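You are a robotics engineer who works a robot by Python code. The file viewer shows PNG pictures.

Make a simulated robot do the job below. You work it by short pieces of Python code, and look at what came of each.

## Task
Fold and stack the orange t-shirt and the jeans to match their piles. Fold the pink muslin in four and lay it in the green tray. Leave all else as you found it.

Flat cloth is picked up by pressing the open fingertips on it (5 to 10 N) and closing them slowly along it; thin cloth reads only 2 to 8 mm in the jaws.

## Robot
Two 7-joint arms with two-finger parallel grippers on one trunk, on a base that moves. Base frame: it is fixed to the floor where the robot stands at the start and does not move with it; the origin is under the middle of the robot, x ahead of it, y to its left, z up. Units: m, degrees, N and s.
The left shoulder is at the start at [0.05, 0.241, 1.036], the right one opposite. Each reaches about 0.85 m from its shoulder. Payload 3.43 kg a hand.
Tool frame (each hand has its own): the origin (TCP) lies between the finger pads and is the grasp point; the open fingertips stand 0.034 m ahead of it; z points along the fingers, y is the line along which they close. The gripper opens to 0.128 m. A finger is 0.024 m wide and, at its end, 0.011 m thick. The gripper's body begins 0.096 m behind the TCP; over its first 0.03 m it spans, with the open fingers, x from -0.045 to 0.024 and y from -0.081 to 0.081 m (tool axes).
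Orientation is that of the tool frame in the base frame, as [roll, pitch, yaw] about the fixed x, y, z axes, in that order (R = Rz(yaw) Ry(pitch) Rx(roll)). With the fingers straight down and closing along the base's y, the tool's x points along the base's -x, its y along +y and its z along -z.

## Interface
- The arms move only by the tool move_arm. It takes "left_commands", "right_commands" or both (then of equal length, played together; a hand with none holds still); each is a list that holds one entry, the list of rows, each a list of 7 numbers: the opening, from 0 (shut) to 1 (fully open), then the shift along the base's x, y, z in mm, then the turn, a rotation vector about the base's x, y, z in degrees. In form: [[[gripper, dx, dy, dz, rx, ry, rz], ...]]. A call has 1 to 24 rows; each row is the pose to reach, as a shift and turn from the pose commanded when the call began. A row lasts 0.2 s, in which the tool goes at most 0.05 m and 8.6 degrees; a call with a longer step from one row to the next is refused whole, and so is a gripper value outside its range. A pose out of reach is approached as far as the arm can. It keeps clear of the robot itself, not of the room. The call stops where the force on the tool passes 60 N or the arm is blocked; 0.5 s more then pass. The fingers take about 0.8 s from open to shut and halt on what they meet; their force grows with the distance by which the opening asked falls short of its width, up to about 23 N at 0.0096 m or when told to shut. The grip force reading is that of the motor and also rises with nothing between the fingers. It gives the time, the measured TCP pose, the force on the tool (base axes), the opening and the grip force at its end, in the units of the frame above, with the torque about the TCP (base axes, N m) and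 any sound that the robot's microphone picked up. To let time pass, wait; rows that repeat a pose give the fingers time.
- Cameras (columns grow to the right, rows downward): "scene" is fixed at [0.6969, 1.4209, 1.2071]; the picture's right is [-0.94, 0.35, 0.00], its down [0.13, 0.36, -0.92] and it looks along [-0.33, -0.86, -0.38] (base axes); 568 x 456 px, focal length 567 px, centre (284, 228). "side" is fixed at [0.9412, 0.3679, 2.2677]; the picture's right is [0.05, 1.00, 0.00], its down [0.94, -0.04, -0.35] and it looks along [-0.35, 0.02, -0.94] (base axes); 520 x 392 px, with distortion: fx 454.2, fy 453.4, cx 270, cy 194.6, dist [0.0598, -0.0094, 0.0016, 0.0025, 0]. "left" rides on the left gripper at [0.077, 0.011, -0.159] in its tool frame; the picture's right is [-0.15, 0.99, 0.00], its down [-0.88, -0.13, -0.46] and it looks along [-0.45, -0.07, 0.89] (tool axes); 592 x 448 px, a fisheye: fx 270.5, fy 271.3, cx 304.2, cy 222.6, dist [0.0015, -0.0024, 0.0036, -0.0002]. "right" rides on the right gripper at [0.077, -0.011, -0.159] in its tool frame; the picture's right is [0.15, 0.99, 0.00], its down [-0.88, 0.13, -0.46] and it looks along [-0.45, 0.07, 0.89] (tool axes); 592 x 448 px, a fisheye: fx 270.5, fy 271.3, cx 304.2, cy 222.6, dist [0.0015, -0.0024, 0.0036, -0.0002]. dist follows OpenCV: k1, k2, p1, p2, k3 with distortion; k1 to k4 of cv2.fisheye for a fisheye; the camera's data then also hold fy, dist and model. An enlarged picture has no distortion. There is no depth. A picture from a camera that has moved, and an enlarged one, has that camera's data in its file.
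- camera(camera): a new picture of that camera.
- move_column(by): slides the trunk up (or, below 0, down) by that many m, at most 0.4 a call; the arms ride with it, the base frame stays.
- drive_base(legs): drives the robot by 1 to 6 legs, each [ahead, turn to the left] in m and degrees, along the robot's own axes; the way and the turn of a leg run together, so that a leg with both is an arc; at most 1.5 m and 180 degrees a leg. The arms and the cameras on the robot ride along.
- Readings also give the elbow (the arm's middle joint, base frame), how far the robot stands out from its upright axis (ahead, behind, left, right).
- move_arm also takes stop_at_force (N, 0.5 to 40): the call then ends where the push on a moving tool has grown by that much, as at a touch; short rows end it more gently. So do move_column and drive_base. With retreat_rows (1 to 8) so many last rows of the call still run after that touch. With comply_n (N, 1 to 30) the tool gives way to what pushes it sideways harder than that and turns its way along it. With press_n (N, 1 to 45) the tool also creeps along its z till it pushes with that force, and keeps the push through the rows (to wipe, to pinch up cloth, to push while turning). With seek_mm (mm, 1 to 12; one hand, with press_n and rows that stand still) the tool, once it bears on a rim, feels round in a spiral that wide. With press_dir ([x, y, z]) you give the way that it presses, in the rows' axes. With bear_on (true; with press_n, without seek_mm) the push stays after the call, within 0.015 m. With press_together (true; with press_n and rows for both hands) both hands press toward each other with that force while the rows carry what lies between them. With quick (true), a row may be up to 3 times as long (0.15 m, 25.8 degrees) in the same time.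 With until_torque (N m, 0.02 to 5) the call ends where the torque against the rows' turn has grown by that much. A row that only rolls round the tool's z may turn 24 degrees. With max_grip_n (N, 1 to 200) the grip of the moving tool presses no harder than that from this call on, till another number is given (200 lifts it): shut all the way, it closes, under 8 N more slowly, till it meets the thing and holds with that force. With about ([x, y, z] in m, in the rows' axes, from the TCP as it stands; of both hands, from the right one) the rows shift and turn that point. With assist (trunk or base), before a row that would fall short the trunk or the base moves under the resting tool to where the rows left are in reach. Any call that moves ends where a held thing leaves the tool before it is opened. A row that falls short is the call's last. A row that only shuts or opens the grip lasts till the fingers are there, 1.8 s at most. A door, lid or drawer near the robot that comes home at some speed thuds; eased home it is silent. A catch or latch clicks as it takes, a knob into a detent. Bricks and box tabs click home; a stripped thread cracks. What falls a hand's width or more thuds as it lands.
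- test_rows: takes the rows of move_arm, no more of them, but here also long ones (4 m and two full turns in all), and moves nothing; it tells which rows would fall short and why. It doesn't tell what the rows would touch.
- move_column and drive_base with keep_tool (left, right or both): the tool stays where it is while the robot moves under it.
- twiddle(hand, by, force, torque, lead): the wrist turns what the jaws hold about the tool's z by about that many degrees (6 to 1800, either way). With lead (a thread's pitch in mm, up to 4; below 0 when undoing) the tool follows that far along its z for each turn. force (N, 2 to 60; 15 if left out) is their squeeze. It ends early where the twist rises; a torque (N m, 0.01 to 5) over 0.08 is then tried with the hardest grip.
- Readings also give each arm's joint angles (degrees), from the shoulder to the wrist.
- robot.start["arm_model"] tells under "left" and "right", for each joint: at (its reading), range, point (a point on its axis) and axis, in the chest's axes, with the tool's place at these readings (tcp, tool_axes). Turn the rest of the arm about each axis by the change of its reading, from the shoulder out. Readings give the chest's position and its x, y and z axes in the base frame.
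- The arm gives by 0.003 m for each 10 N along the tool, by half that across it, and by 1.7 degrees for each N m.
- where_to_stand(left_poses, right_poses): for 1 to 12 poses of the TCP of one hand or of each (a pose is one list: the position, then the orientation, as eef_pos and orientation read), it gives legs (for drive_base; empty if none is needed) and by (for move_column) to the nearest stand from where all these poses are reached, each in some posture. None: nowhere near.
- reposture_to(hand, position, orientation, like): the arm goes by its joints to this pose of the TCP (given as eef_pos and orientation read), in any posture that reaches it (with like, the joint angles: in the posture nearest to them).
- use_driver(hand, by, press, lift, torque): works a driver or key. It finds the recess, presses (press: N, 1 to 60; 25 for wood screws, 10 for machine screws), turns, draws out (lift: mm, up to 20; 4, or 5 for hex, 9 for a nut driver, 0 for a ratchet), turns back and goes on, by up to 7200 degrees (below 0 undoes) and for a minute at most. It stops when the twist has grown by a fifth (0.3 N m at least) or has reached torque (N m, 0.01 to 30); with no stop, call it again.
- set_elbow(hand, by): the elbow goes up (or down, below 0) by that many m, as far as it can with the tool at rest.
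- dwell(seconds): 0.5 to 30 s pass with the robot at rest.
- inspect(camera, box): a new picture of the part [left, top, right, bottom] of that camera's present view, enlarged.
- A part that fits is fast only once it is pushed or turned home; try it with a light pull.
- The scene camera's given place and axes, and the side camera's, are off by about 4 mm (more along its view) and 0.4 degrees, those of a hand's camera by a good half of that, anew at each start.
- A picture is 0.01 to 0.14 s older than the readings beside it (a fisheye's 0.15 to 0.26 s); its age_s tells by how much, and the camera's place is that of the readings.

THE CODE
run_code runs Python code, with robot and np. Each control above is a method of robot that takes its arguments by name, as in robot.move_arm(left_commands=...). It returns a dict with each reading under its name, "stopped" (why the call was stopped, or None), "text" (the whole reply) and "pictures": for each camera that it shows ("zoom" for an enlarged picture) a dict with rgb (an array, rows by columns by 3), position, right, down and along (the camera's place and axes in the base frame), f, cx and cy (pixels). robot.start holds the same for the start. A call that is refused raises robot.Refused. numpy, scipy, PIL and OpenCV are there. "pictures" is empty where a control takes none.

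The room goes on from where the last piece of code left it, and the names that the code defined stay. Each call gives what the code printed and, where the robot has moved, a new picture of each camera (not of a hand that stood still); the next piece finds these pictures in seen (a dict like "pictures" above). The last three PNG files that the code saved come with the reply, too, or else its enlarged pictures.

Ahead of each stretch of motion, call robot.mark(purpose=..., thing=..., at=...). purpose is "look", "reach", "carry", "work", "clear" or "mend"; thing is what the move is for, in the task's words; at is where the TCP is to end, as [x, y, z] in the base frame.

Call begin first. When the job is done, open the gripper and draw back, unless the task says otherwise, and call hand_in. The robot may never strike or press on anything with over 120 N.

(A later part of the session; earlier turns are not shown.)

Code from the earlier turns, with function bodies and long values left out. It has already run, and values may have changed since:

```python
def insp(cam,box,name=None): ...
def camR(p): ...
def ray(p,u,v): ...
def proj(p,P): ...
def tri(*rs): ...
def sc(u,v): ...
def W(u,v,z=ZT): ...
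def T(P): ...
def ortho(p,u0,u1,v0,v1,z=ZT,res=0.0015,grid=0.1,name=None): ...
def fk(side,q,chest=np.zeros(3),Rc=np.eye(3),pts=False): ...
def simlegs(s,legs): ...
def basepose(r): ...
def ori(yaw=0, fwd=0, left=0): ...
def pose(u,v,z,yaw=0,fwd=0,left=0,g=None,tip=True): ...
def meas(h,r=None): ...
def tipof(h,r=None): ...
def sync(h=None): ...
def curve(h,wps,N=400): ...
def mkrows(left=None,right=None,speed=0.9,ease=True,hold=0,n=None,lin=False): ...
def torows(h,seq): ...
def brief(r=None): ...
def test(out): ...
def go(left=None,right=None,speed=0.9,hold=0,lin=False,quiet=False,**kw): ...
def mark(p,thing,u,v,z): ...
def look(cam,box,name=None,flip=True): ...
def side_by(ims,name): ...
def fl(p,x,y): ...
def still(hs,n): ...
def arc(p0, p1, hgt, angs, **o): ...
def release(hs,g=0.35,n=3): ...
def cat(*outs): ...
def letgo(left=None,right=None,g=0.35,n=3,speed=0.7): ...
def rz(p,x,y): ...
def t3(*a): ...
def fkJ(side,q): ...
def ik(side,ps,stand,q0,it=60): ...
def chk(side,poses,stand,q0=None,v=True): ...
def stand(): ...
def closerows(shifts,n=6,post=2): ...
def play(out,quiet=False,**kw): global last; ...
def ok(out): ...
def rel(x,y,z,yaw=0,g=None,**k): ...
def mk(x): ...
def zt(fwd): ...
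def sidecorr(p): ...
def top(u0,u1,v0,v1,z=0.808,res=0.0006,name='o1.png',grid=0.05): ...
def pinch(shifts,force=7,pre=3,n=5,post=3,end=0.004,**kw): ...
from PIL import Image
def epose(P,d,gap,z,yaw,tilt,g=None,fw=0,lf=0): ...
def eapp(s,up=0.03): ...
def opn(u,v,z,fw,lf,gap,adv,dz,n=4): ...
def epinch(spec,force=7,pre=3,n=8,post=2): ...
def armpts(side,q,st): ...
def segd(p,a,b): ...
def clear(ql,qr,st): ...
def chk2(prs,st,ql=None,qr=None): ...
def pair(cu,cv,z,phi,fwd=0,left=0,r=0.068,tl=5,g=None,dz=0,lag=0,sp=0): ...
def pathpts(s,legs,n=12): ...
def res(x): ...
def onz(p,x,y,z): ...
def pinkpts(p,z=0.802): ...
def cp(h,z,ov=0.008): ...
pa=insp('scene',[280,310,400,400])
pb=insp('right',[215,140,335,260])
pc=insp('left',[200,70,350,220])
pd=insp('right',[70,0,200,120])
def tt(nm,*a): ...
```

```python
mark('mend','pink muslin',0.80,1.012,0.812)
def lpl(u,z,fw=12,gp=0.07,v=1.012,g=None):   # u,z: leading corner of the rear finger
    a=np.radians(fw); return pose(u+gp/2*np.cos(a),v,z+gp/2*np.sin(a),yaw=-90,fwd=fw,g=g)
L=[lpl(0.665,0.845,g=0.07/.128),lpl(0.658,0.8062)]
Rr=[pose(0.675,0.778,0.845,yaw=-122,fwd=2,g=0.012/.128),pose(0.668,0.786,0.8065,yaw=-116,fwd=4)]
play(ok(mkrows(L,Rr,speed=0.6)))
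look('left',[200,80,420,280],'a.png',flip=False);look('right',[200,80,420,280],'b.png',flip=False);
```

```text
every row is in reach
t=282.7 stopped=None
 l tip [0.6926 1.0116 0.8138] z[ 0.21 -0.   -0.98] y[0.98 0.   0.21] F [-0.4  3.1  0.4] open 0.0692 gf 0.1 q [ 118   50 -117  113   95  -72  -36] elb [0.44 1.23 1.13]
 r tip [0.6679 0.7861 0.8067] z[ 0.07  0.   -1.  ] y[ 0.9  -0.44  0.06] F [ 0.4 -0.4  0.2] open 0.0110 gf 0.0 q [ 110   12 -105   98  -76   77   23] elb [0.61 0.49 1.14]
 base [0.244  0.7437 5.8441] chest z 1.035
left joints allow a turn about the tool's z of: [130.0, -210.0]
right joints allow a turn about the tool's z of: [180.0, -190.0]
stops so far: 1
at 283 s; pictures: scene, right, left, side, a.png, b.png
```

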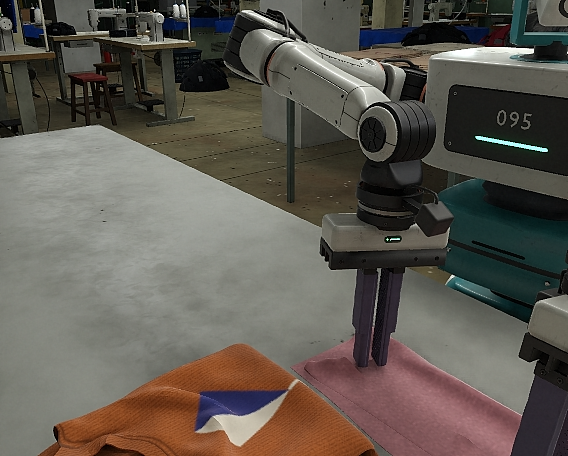

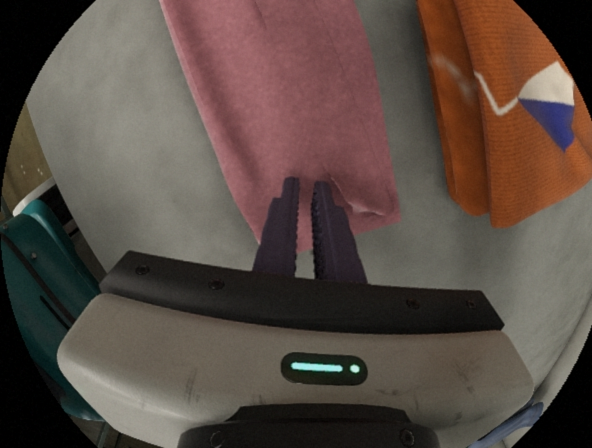

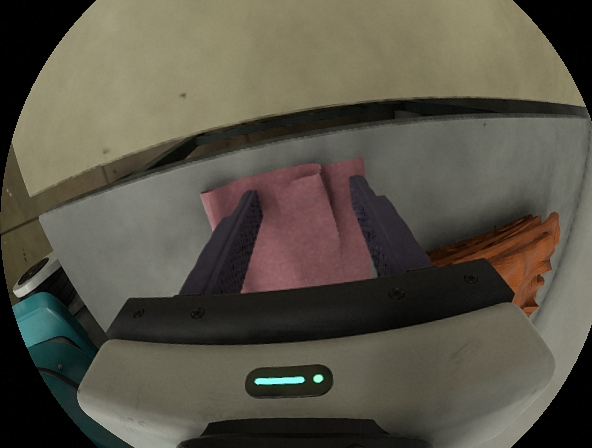

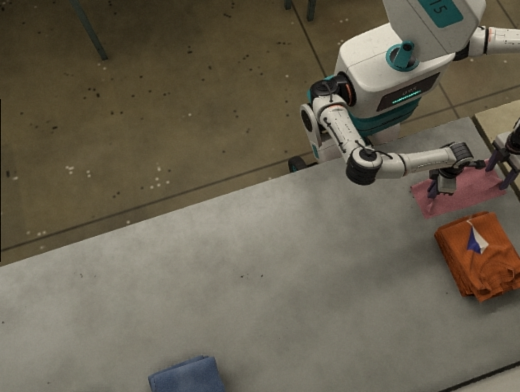

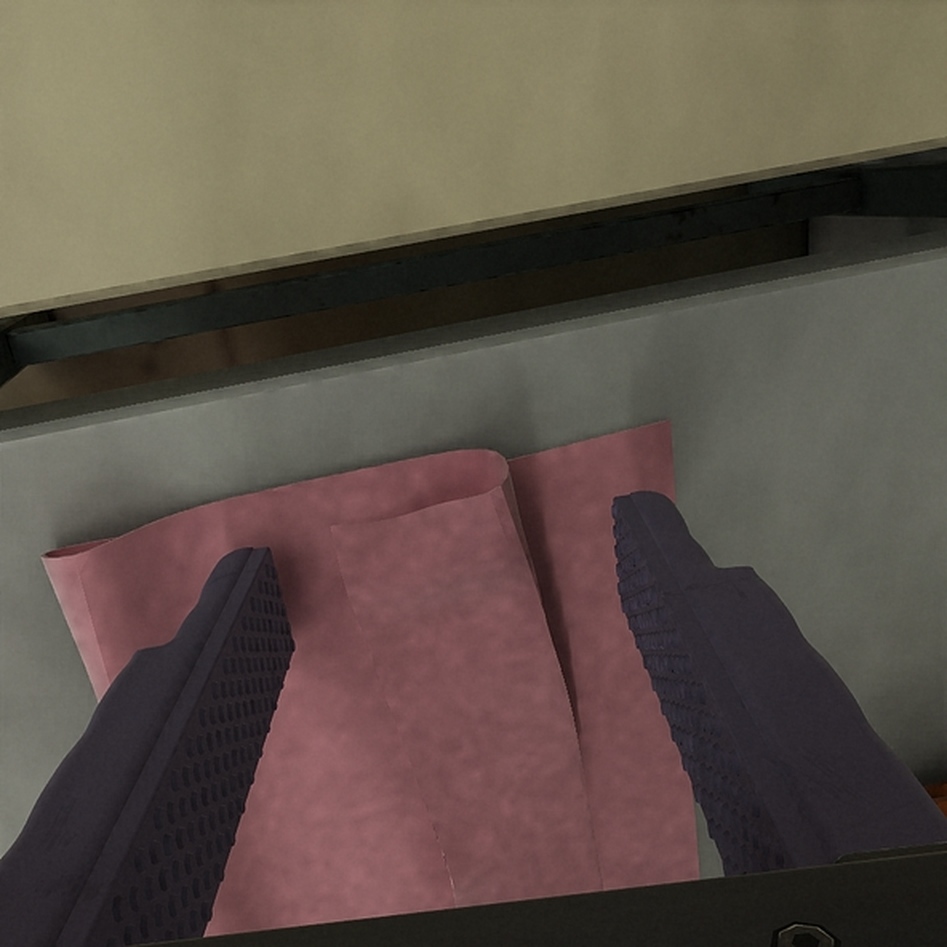

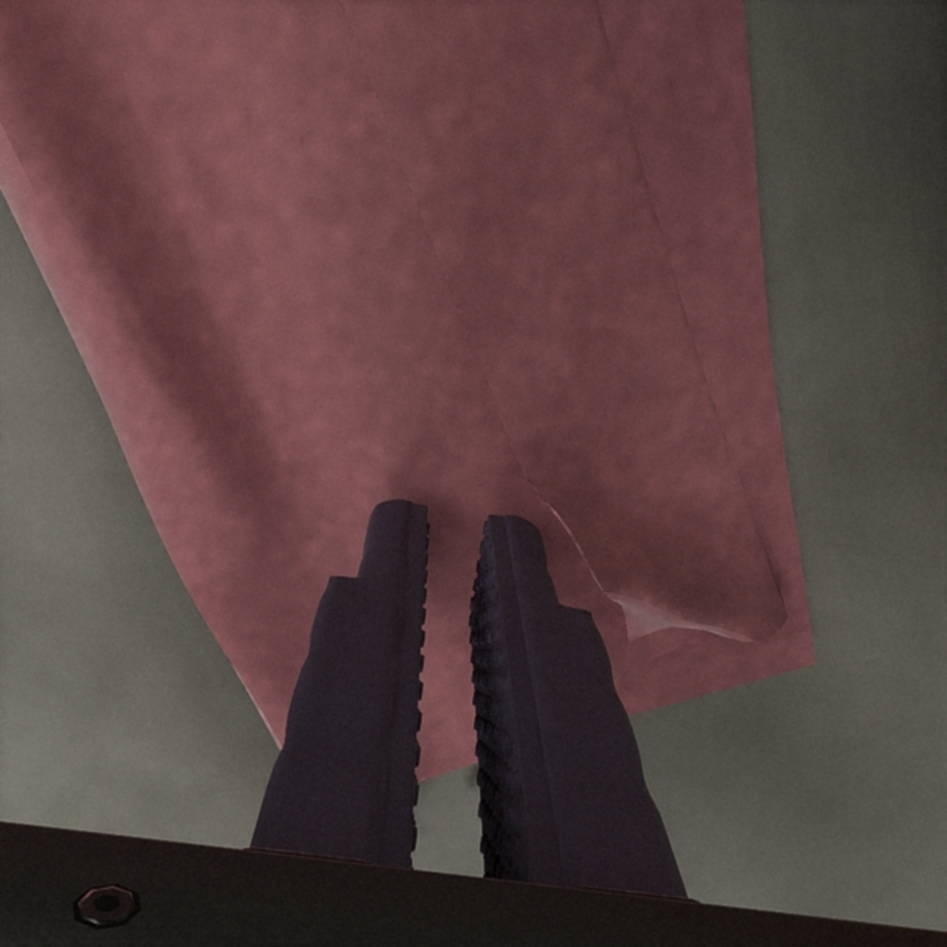

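```python
L=[lpl(0.666,0.8050),lpl(0.72,0.8055),lpl(0.785,0.806)]
Rr=[pose(0.675,0.780,0.8055,yaw=-116,fwd=4),pose(0.712,0.768,0.806,yaw=-112,fwd=4),pose(0.750,0.760,0.806,yaw=-105,fwd=4)]
play(ok(mkrows(L,Rr,speed=0.28)))
look('left',[120,80,420,330],'a.png',flip=False);look('right',[120,20,420,300],'b.png',flip=False);look('scene',[270,280,568,456],'c.png');
```

```text
every row is in reach
t=285.2 stopped=None
 l tip [0.8195 1.0116 0.8133] z[ 0.21 -0.   -0.98] y[ 0.98 -0.    0.21] F [ 0.3 -0.2 -1.7] open 0.0692 gf 0.1 q [ 109   33 -113   79  101  -72  -53] elb [0.51 1.17 1.12]
 r tip [0.7498 0.7599 0.8061] z[ 0.07  0.   -1.  ] y[ 0.96 -0.26  0.07] F [-0.9 -1.4  0.1] open 0.0110 gf 0.0 q [ 107   14 -106   83  -76   79   -4] elb [0.62 0.48 1.12]
 base [0.2439 0.7438 5.8441] chest z 1.035
left joints allow a turn about the tool's z of: [120.0, -230.0]
right joints allow a turn about the tool's z of: [190.0, -170.0]
stops so far: 1
at 285 s; pictures: scene, right, left, side, a.png, b.png, c.png
```

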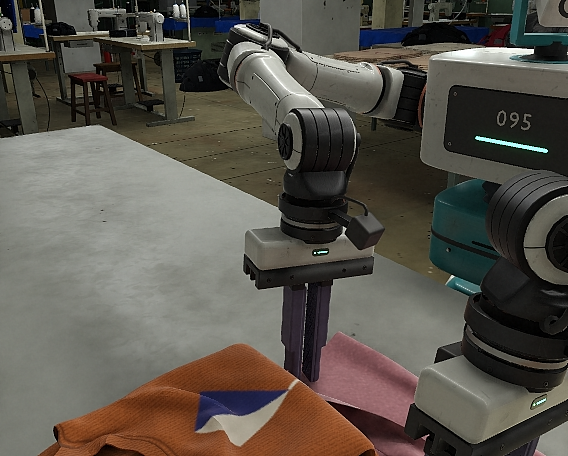

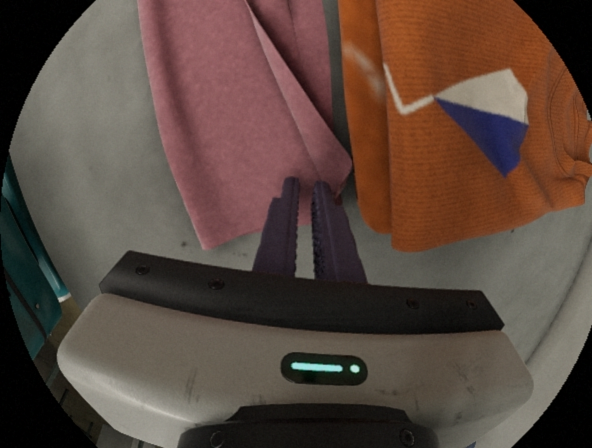

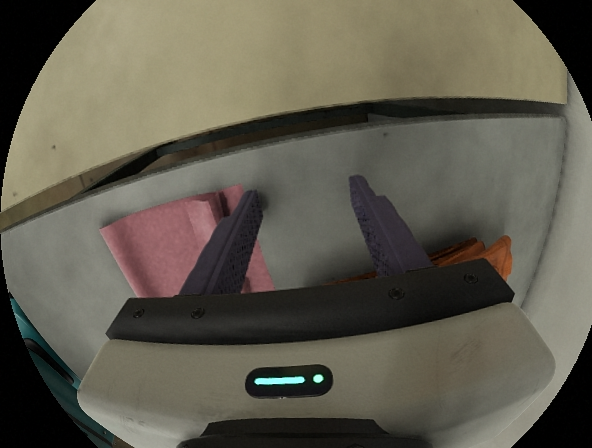

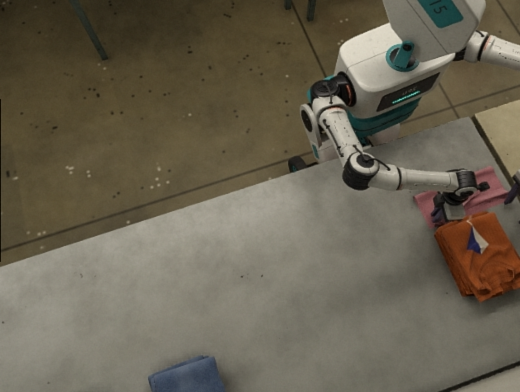

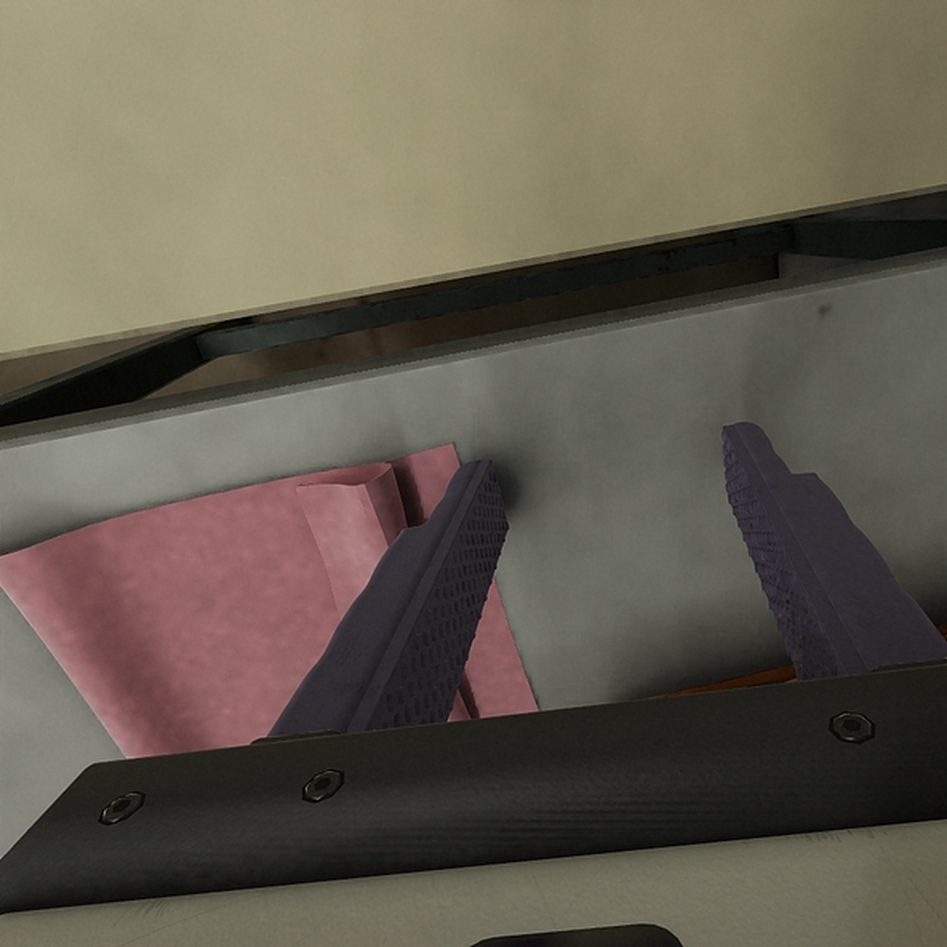

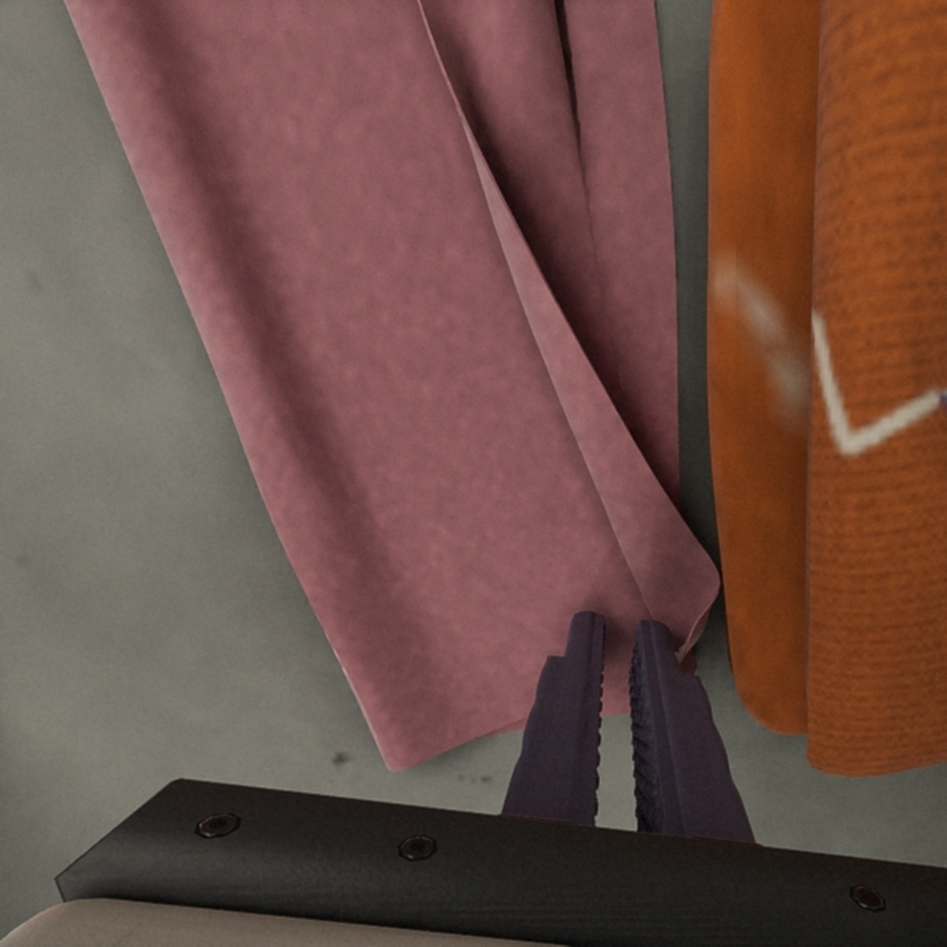

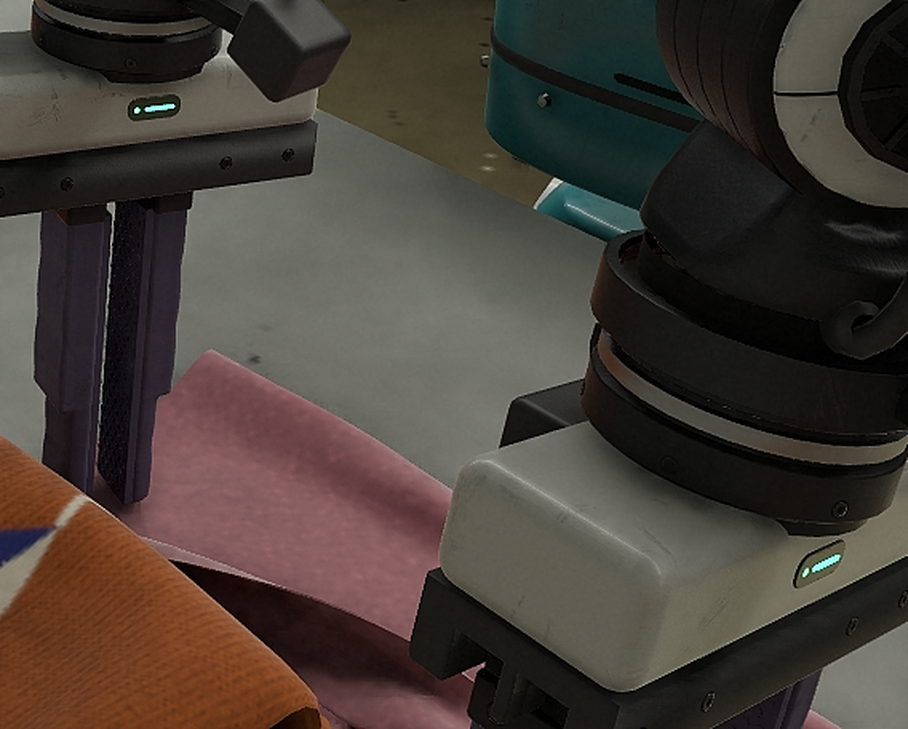

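```python
pr=insp('right',[130,0,400,270]); ortho(pr,0.60,0.82,0.70,0.98,z=0.803,res=0.0003,grid=0.02,name='o1.png')
pl=insp('left',[90,130,330,330]); ortho(pl,0.60,0.82,0.88,1.06,z=0.803,res=0.0003,grid=0.02,name='o2.png')
top(0.58,0.82,0.70,1.06,0.803,0.0004,'o3.png',grid=0.02);
```

```text
at 285 s; pictures: o1.png, o2.png, o3.png
```

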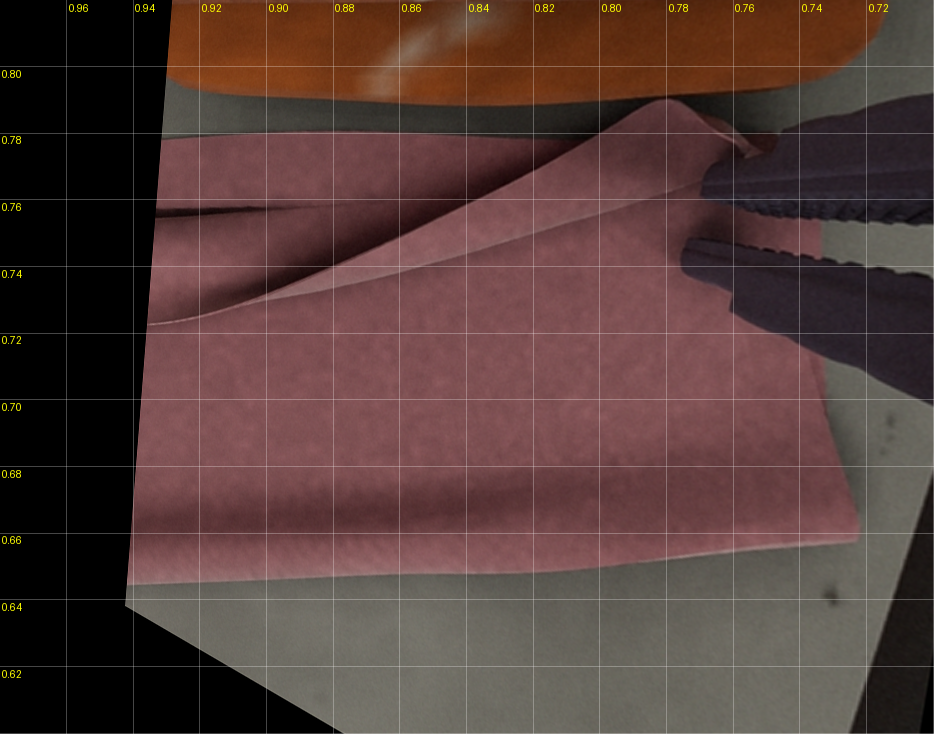

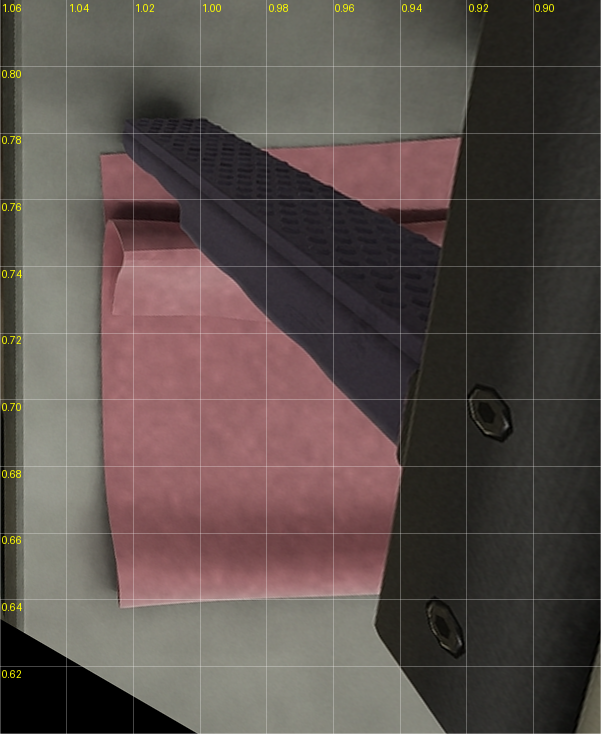

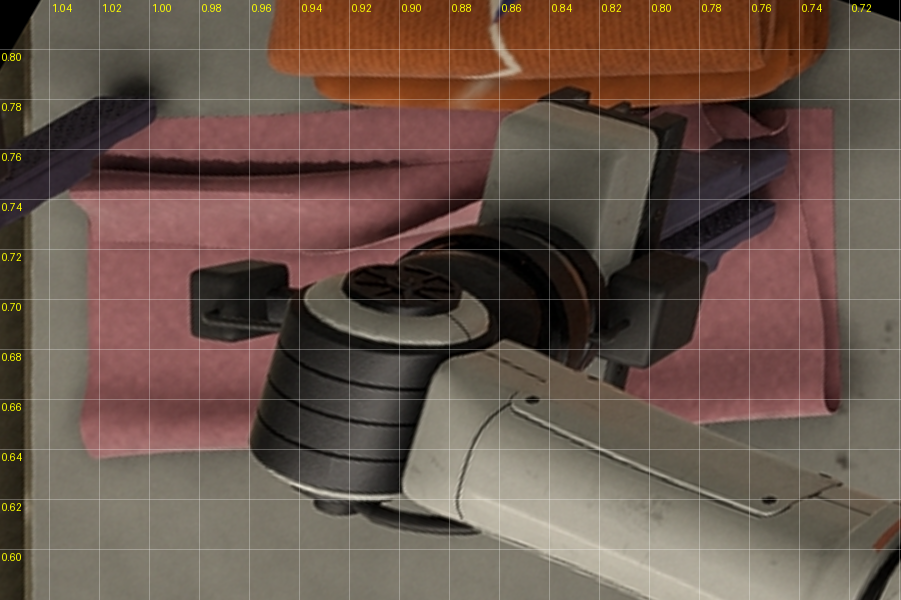

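```python
mark('mend','pink muslin',0.75,0.95,0.808)
out=mkrows([pose(0.795,1.012,0.84,yaw=-88,fwd=9,left=-6,g=0.35),pose(0.72,1.010,0.84,yaw=-85,fwd=4,left=-18,g=0.094),pose(0.688,1.008,0.822,yaw=-85,fwd=2,left=-23),pose(0.685,1.008,0.8062,yaw=-85,fwd=2,left=-23)],None,speed=0.6)
play(ok(out))
out=mkrows(None,[pose(0.751,0.80,0.8065,yaw=-105,fwd=3,left=6),pose(0.750,0.87,0.8075,yaw=-105,fwd=3,left=12),pose(0.749,0.945,0.8078,yaw=-105,fwd=3,left=14)],speed=0.3)
play(ok(out))
look('left',[200,60,480,330],'a.png',flip=False);look('right',[160,20,440,300],'b.png',flip=False);look('scene',[270,280,568,456],'c.png');
```

```text
every row is in reach
t=287.1 stopped=None
 l tip [0.685 1.008 0.807] z[ 0.03 -0.39 -0.92] y[ 1.    0.08 -0.  ] F [-0.2  0.6  0.9] open 0.0122 gf 0.1 q [ 107   58 -109   99  118  -71  -57] elb [0.42 1.26 1.08]
 r tip [0.7498 0.7598 0.8062] z[ 0.07  0.   -1.  ] y[ 0.96 -0.26  0.07] F [-0.5 -0.   1. ] open 0.0110 gf 0.2 q [ 107   14 -106   83  -76   79   -3] elb [0.62 0.48 1.12]
 base [0.2438 0.7437 5.8388] chest z 1.035
left joints allow a turn about the tool's z of: [120.0, -240.0]
stops so far: 1
every row is in reach
t=289.9 stopped=None
 l tip [0.6851 1.0081 0.807 ] z[ 0.03 -0.39 -0.92] y[ 1.    0.08 -0.  ] F [-1.9  0.9  0.2] open 0.0122 gf 0.0 q [ 107   58 -109   99  118  -71  -57] elb [0.42 1.26 1.08]
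 r tip [0.7484 0.9447 0.8078] z[ 0.05  0.24 -0.97] y[ 0.97 -0.26 -0.01] F [ 0.5 -1.3 -0.3] open 0.0110 gf 0.1 q [100  -9 -99  56 -74  73  -6] elb [0.61 0.61 1.08]
 base [0.2439 0.7436 5.8388] chest z 1.035
right joints allow a turn about the tool's z of: [180.0, -160.0]
stops so far: 1
at 290 s; pictures: scene, right, left, side, a.png, b.png, c.png
```

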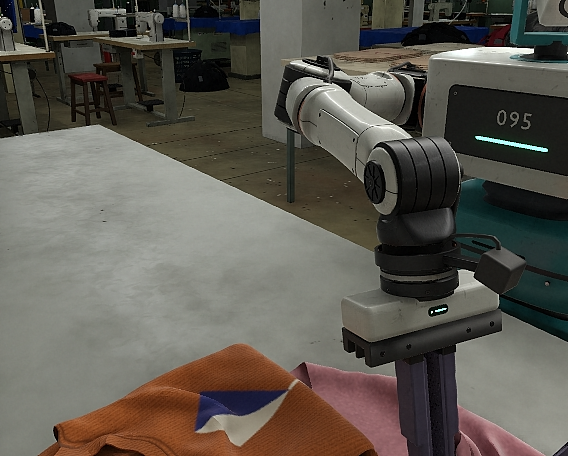

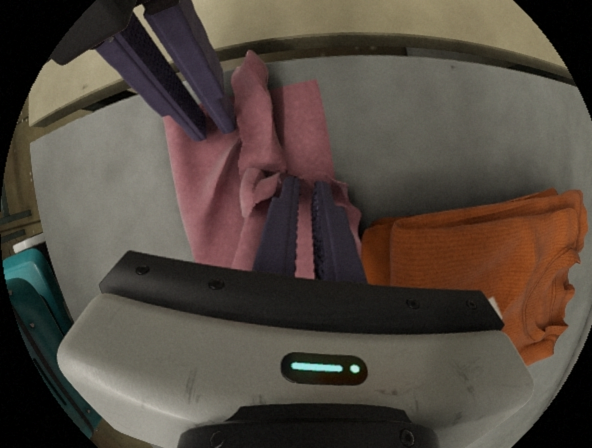

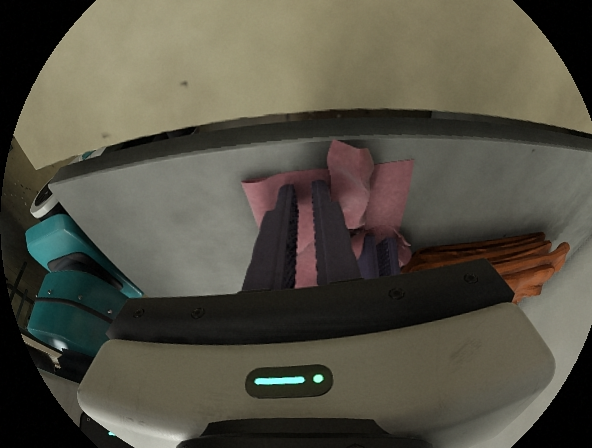

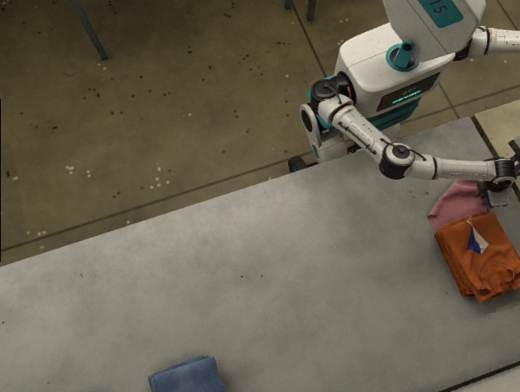

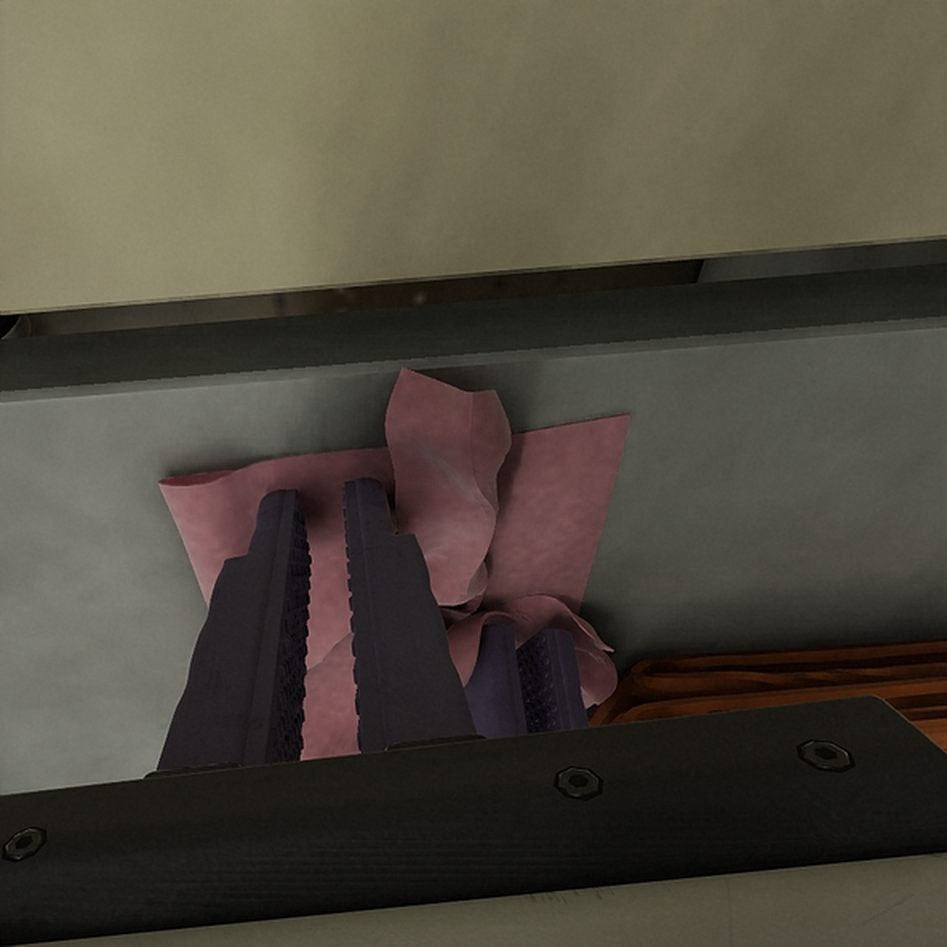

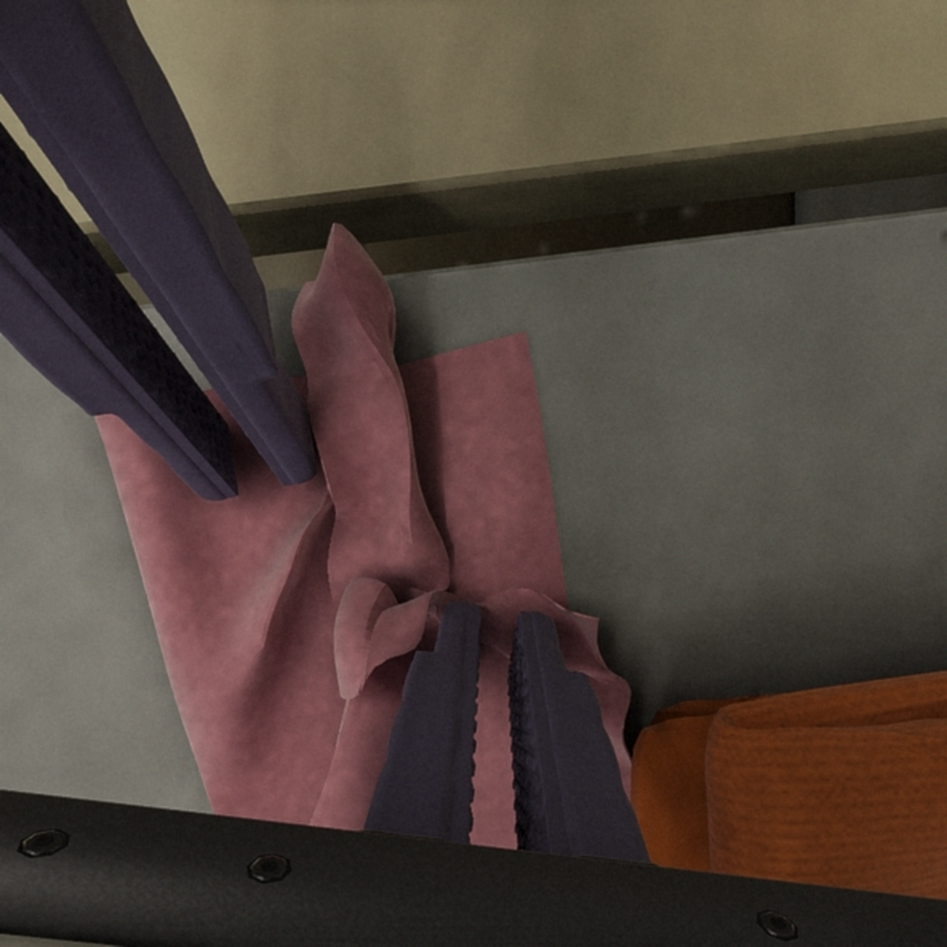

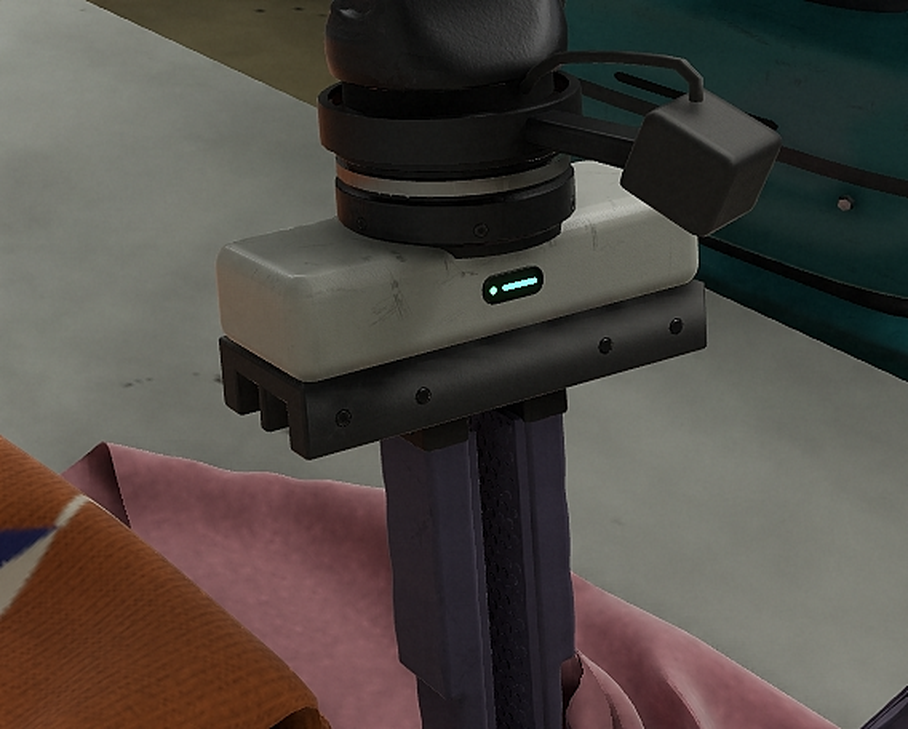

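```python
mark('mend','pink muslin',0.74,0.72,0.93)
L=[pose(0.683,1.012,0.84,yaw=-85,fwd=2,left=-20),pose(0.72,1.03,0.90,yaw=-70,fwd=2,left=-8),pose(0.74,1.04,0.92,yaw=-55,fwd=0,left=0,g=0.39)]
Rr=[pose(0.745,0.935,0.845,yaw=-105,fwd=3,left=14),pose(0.73,0.84,0.91,yaw=-112,fwd=3,left=10),pose(0.72,0.68,0.92,yaw=-130,fwd=0,left=3,g=0.39)]
play(ok(mkrows(L,Rr,speed=0.85)))
top(0.58,0.84,0.68,1.06,0.803,0.0004,'o3.png',grid=0.02)
ortho(robot.camera(camera='right')['pictures']['right'],0.58,0.84,0.68,1.06,z=0.803,res=0.0004,grid=0.02,name='o1.png')
ortho(robot.camera(camera='left')['pictures']['left'],0.58,0.84,0.68,1.06,z=0.803,res=0.0004,grid=0.02,name='o2.png');
```

```text
every row is in reach
t=292.1 stopped=None
 l tip [0.7397 1.0406 0.92  ] z[-0.  0. -1.] y[0.82 0.57 0.  ] F [-0.4  1.9 -2.1] open 0.0502 gf 0.1 q [ 122   36 -113   78  115  -93  -24] elb [0.48 1.18 1.17]
 r tip [0.7196 0.68   0.9204] z[-0.    0.06 -1.  ] y[ 0.77 -0.64 -0.04] F [-0.7 -0.1  1.1] open 0.0496 gf 0.1 q [ 118   29 -101   91  -64   90   16] elb [0.58 0.4  1.16]
 base [0.2439 0.7439 5.8441] chest z 1.036
left joints allow a turn about the tool's z of: [150.0, -200.0]
right joints allow a turn about the tool's z of: [180.0, -190.0]
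stops so far: 1
at 292 s; pictures: scene, right, left, side, o3.png, o1.png, o2.png
```

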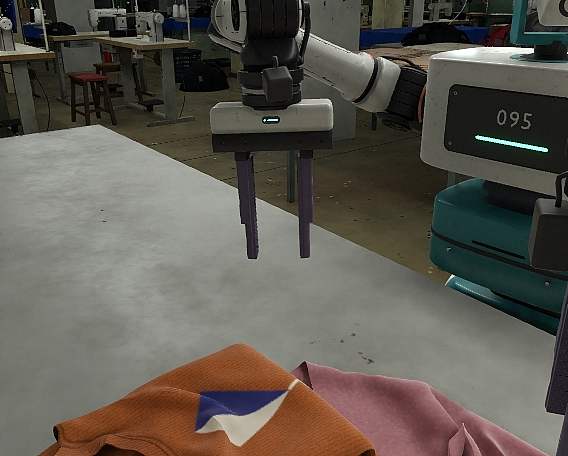

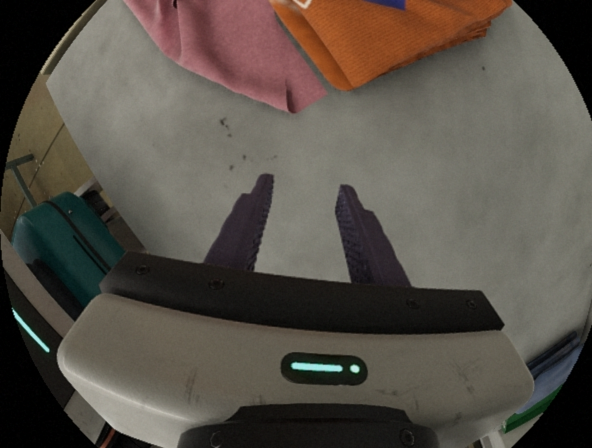

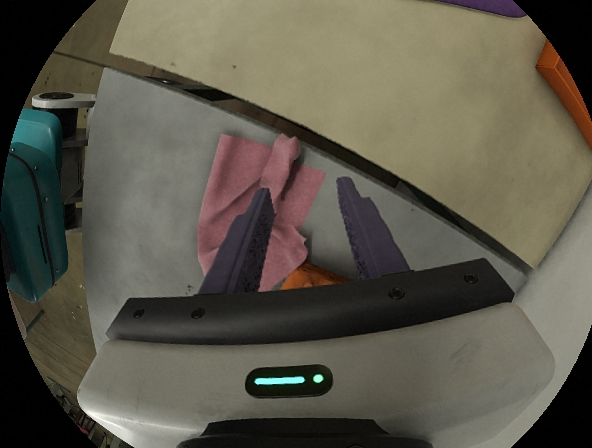

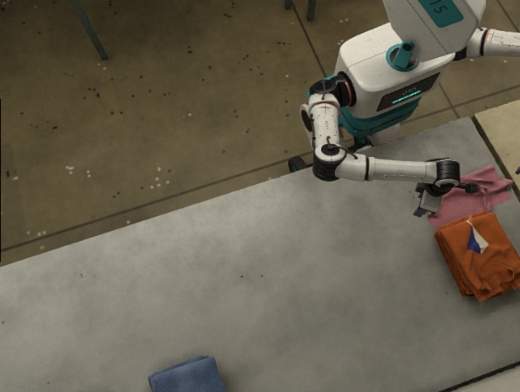

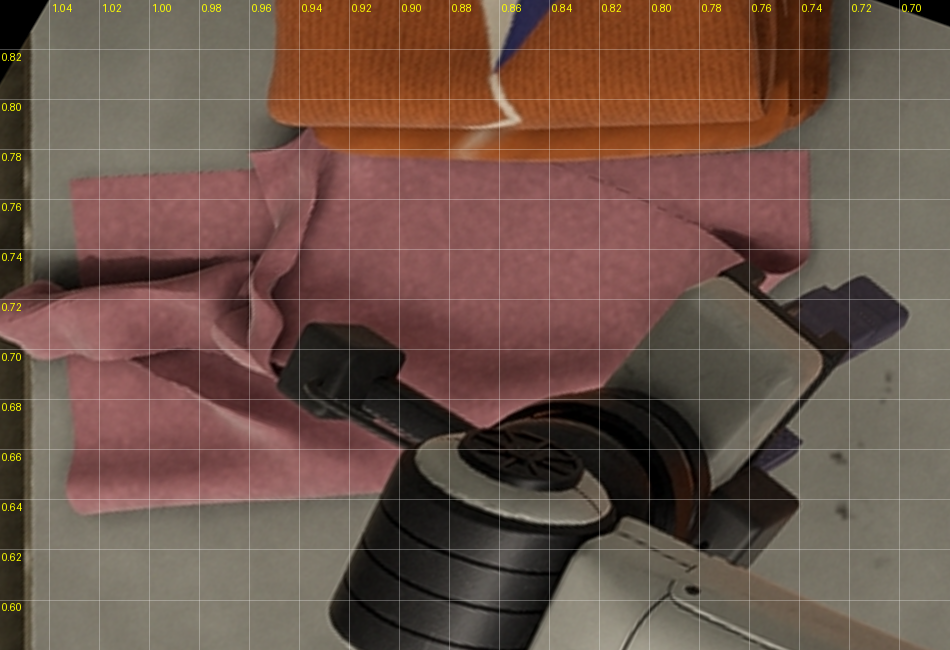

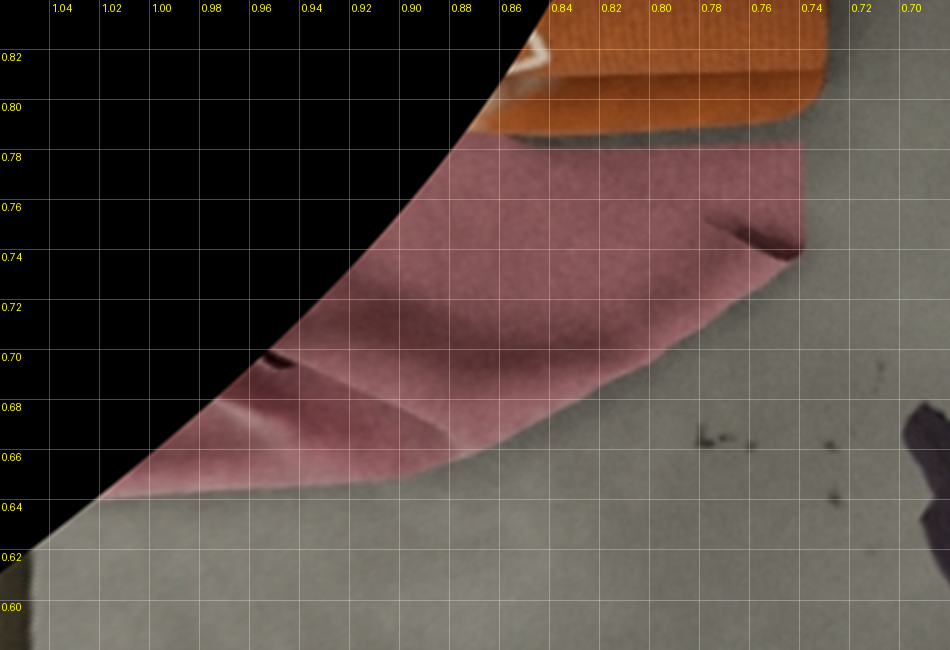

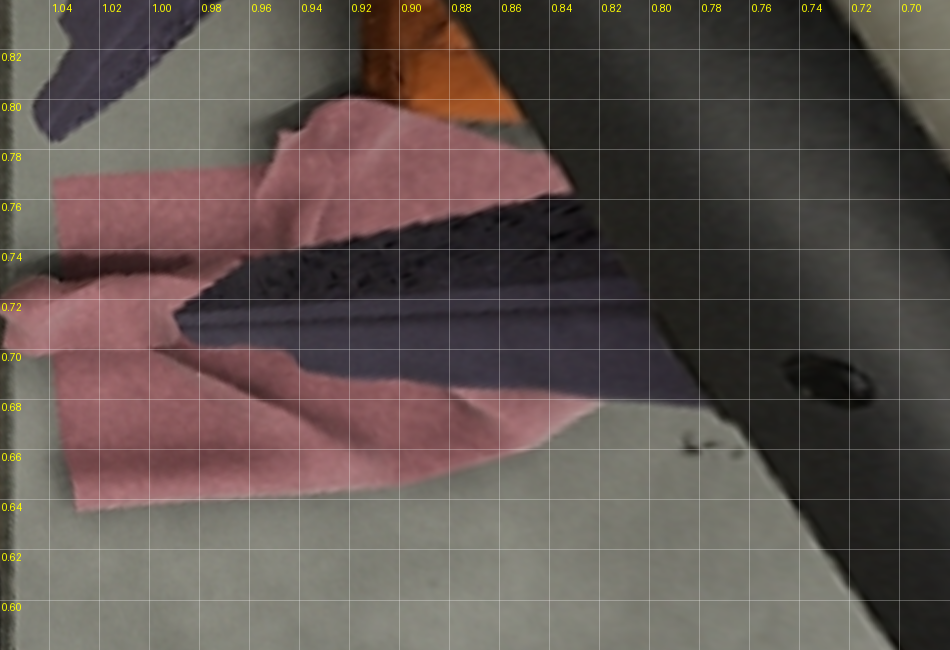

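```python
mark('mend','pink muslin',0.735,0.675,0.802)
Rr=[pose(0.745,0.725,0.875,yaw=-160,fwd=3,left=1,g=0.2),pose(0.762,0.746,0.835,yaw=-178,fwd=3,g=0.094),pose(0.764,0.747,0.803,yaw=-180,fwd=2)]
play(ok(mkrows(None,Rr,speed=0.7)),quiet=True)
out=mkrows(None,[pose(0.735,0.675,0.803,yaw=-180,fwd=2)],speed=0.35)
play(ok(cat(still(['right'],2),out)),press_n=5)
top(0.58,0.84,0.62,1.06,0.803,0.0005,'o3.png',grid=0.02)
ortho(robot.camera(camera='right')['pictures']['right'],0.58,0.84,0.62,1.06,z=0.803,res=0.0005,grid=0.02,name='o1.png')
ortho(robot.camera(camera='left')['pictures']['left'],0.58,0.84,0.62,1.06,z=0.803,res=0.0005,grid=0.02,name='o2.png');
```

```text
every row is in reach
every row is in reach
t=296.2 stopped=None
 l tip [0.7401 1.0401 0.9203] z[ 0.  0. -1.] y[0.82 0.57 0.  ] F [-0.7  0.7 -1.9] open 0.0502 gf 0.1 q [ 122   36 -112   78  115  -93  -24] elb [0.48 1.18 1.17]
 r tip [0.7355 0.6767 0.801 ] z[ 0.03  0.01 -1.  ] y[-0.   -1.   -0.01] F [0.8 1.4 6.5] open 0.0116 gf 0.0 q [ 112   27 -113   95  -73   76   68] elb [0.6  0.41 1.13]
 base [0.2436 0.7439 5.8441] chest z 1.036
right joints allow a turn about the tool's z of: [120.0, -240.0]
stops so far: 1
at 296 s; pictures: scene, right, side, o3.png, o1.png, o2.png
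```

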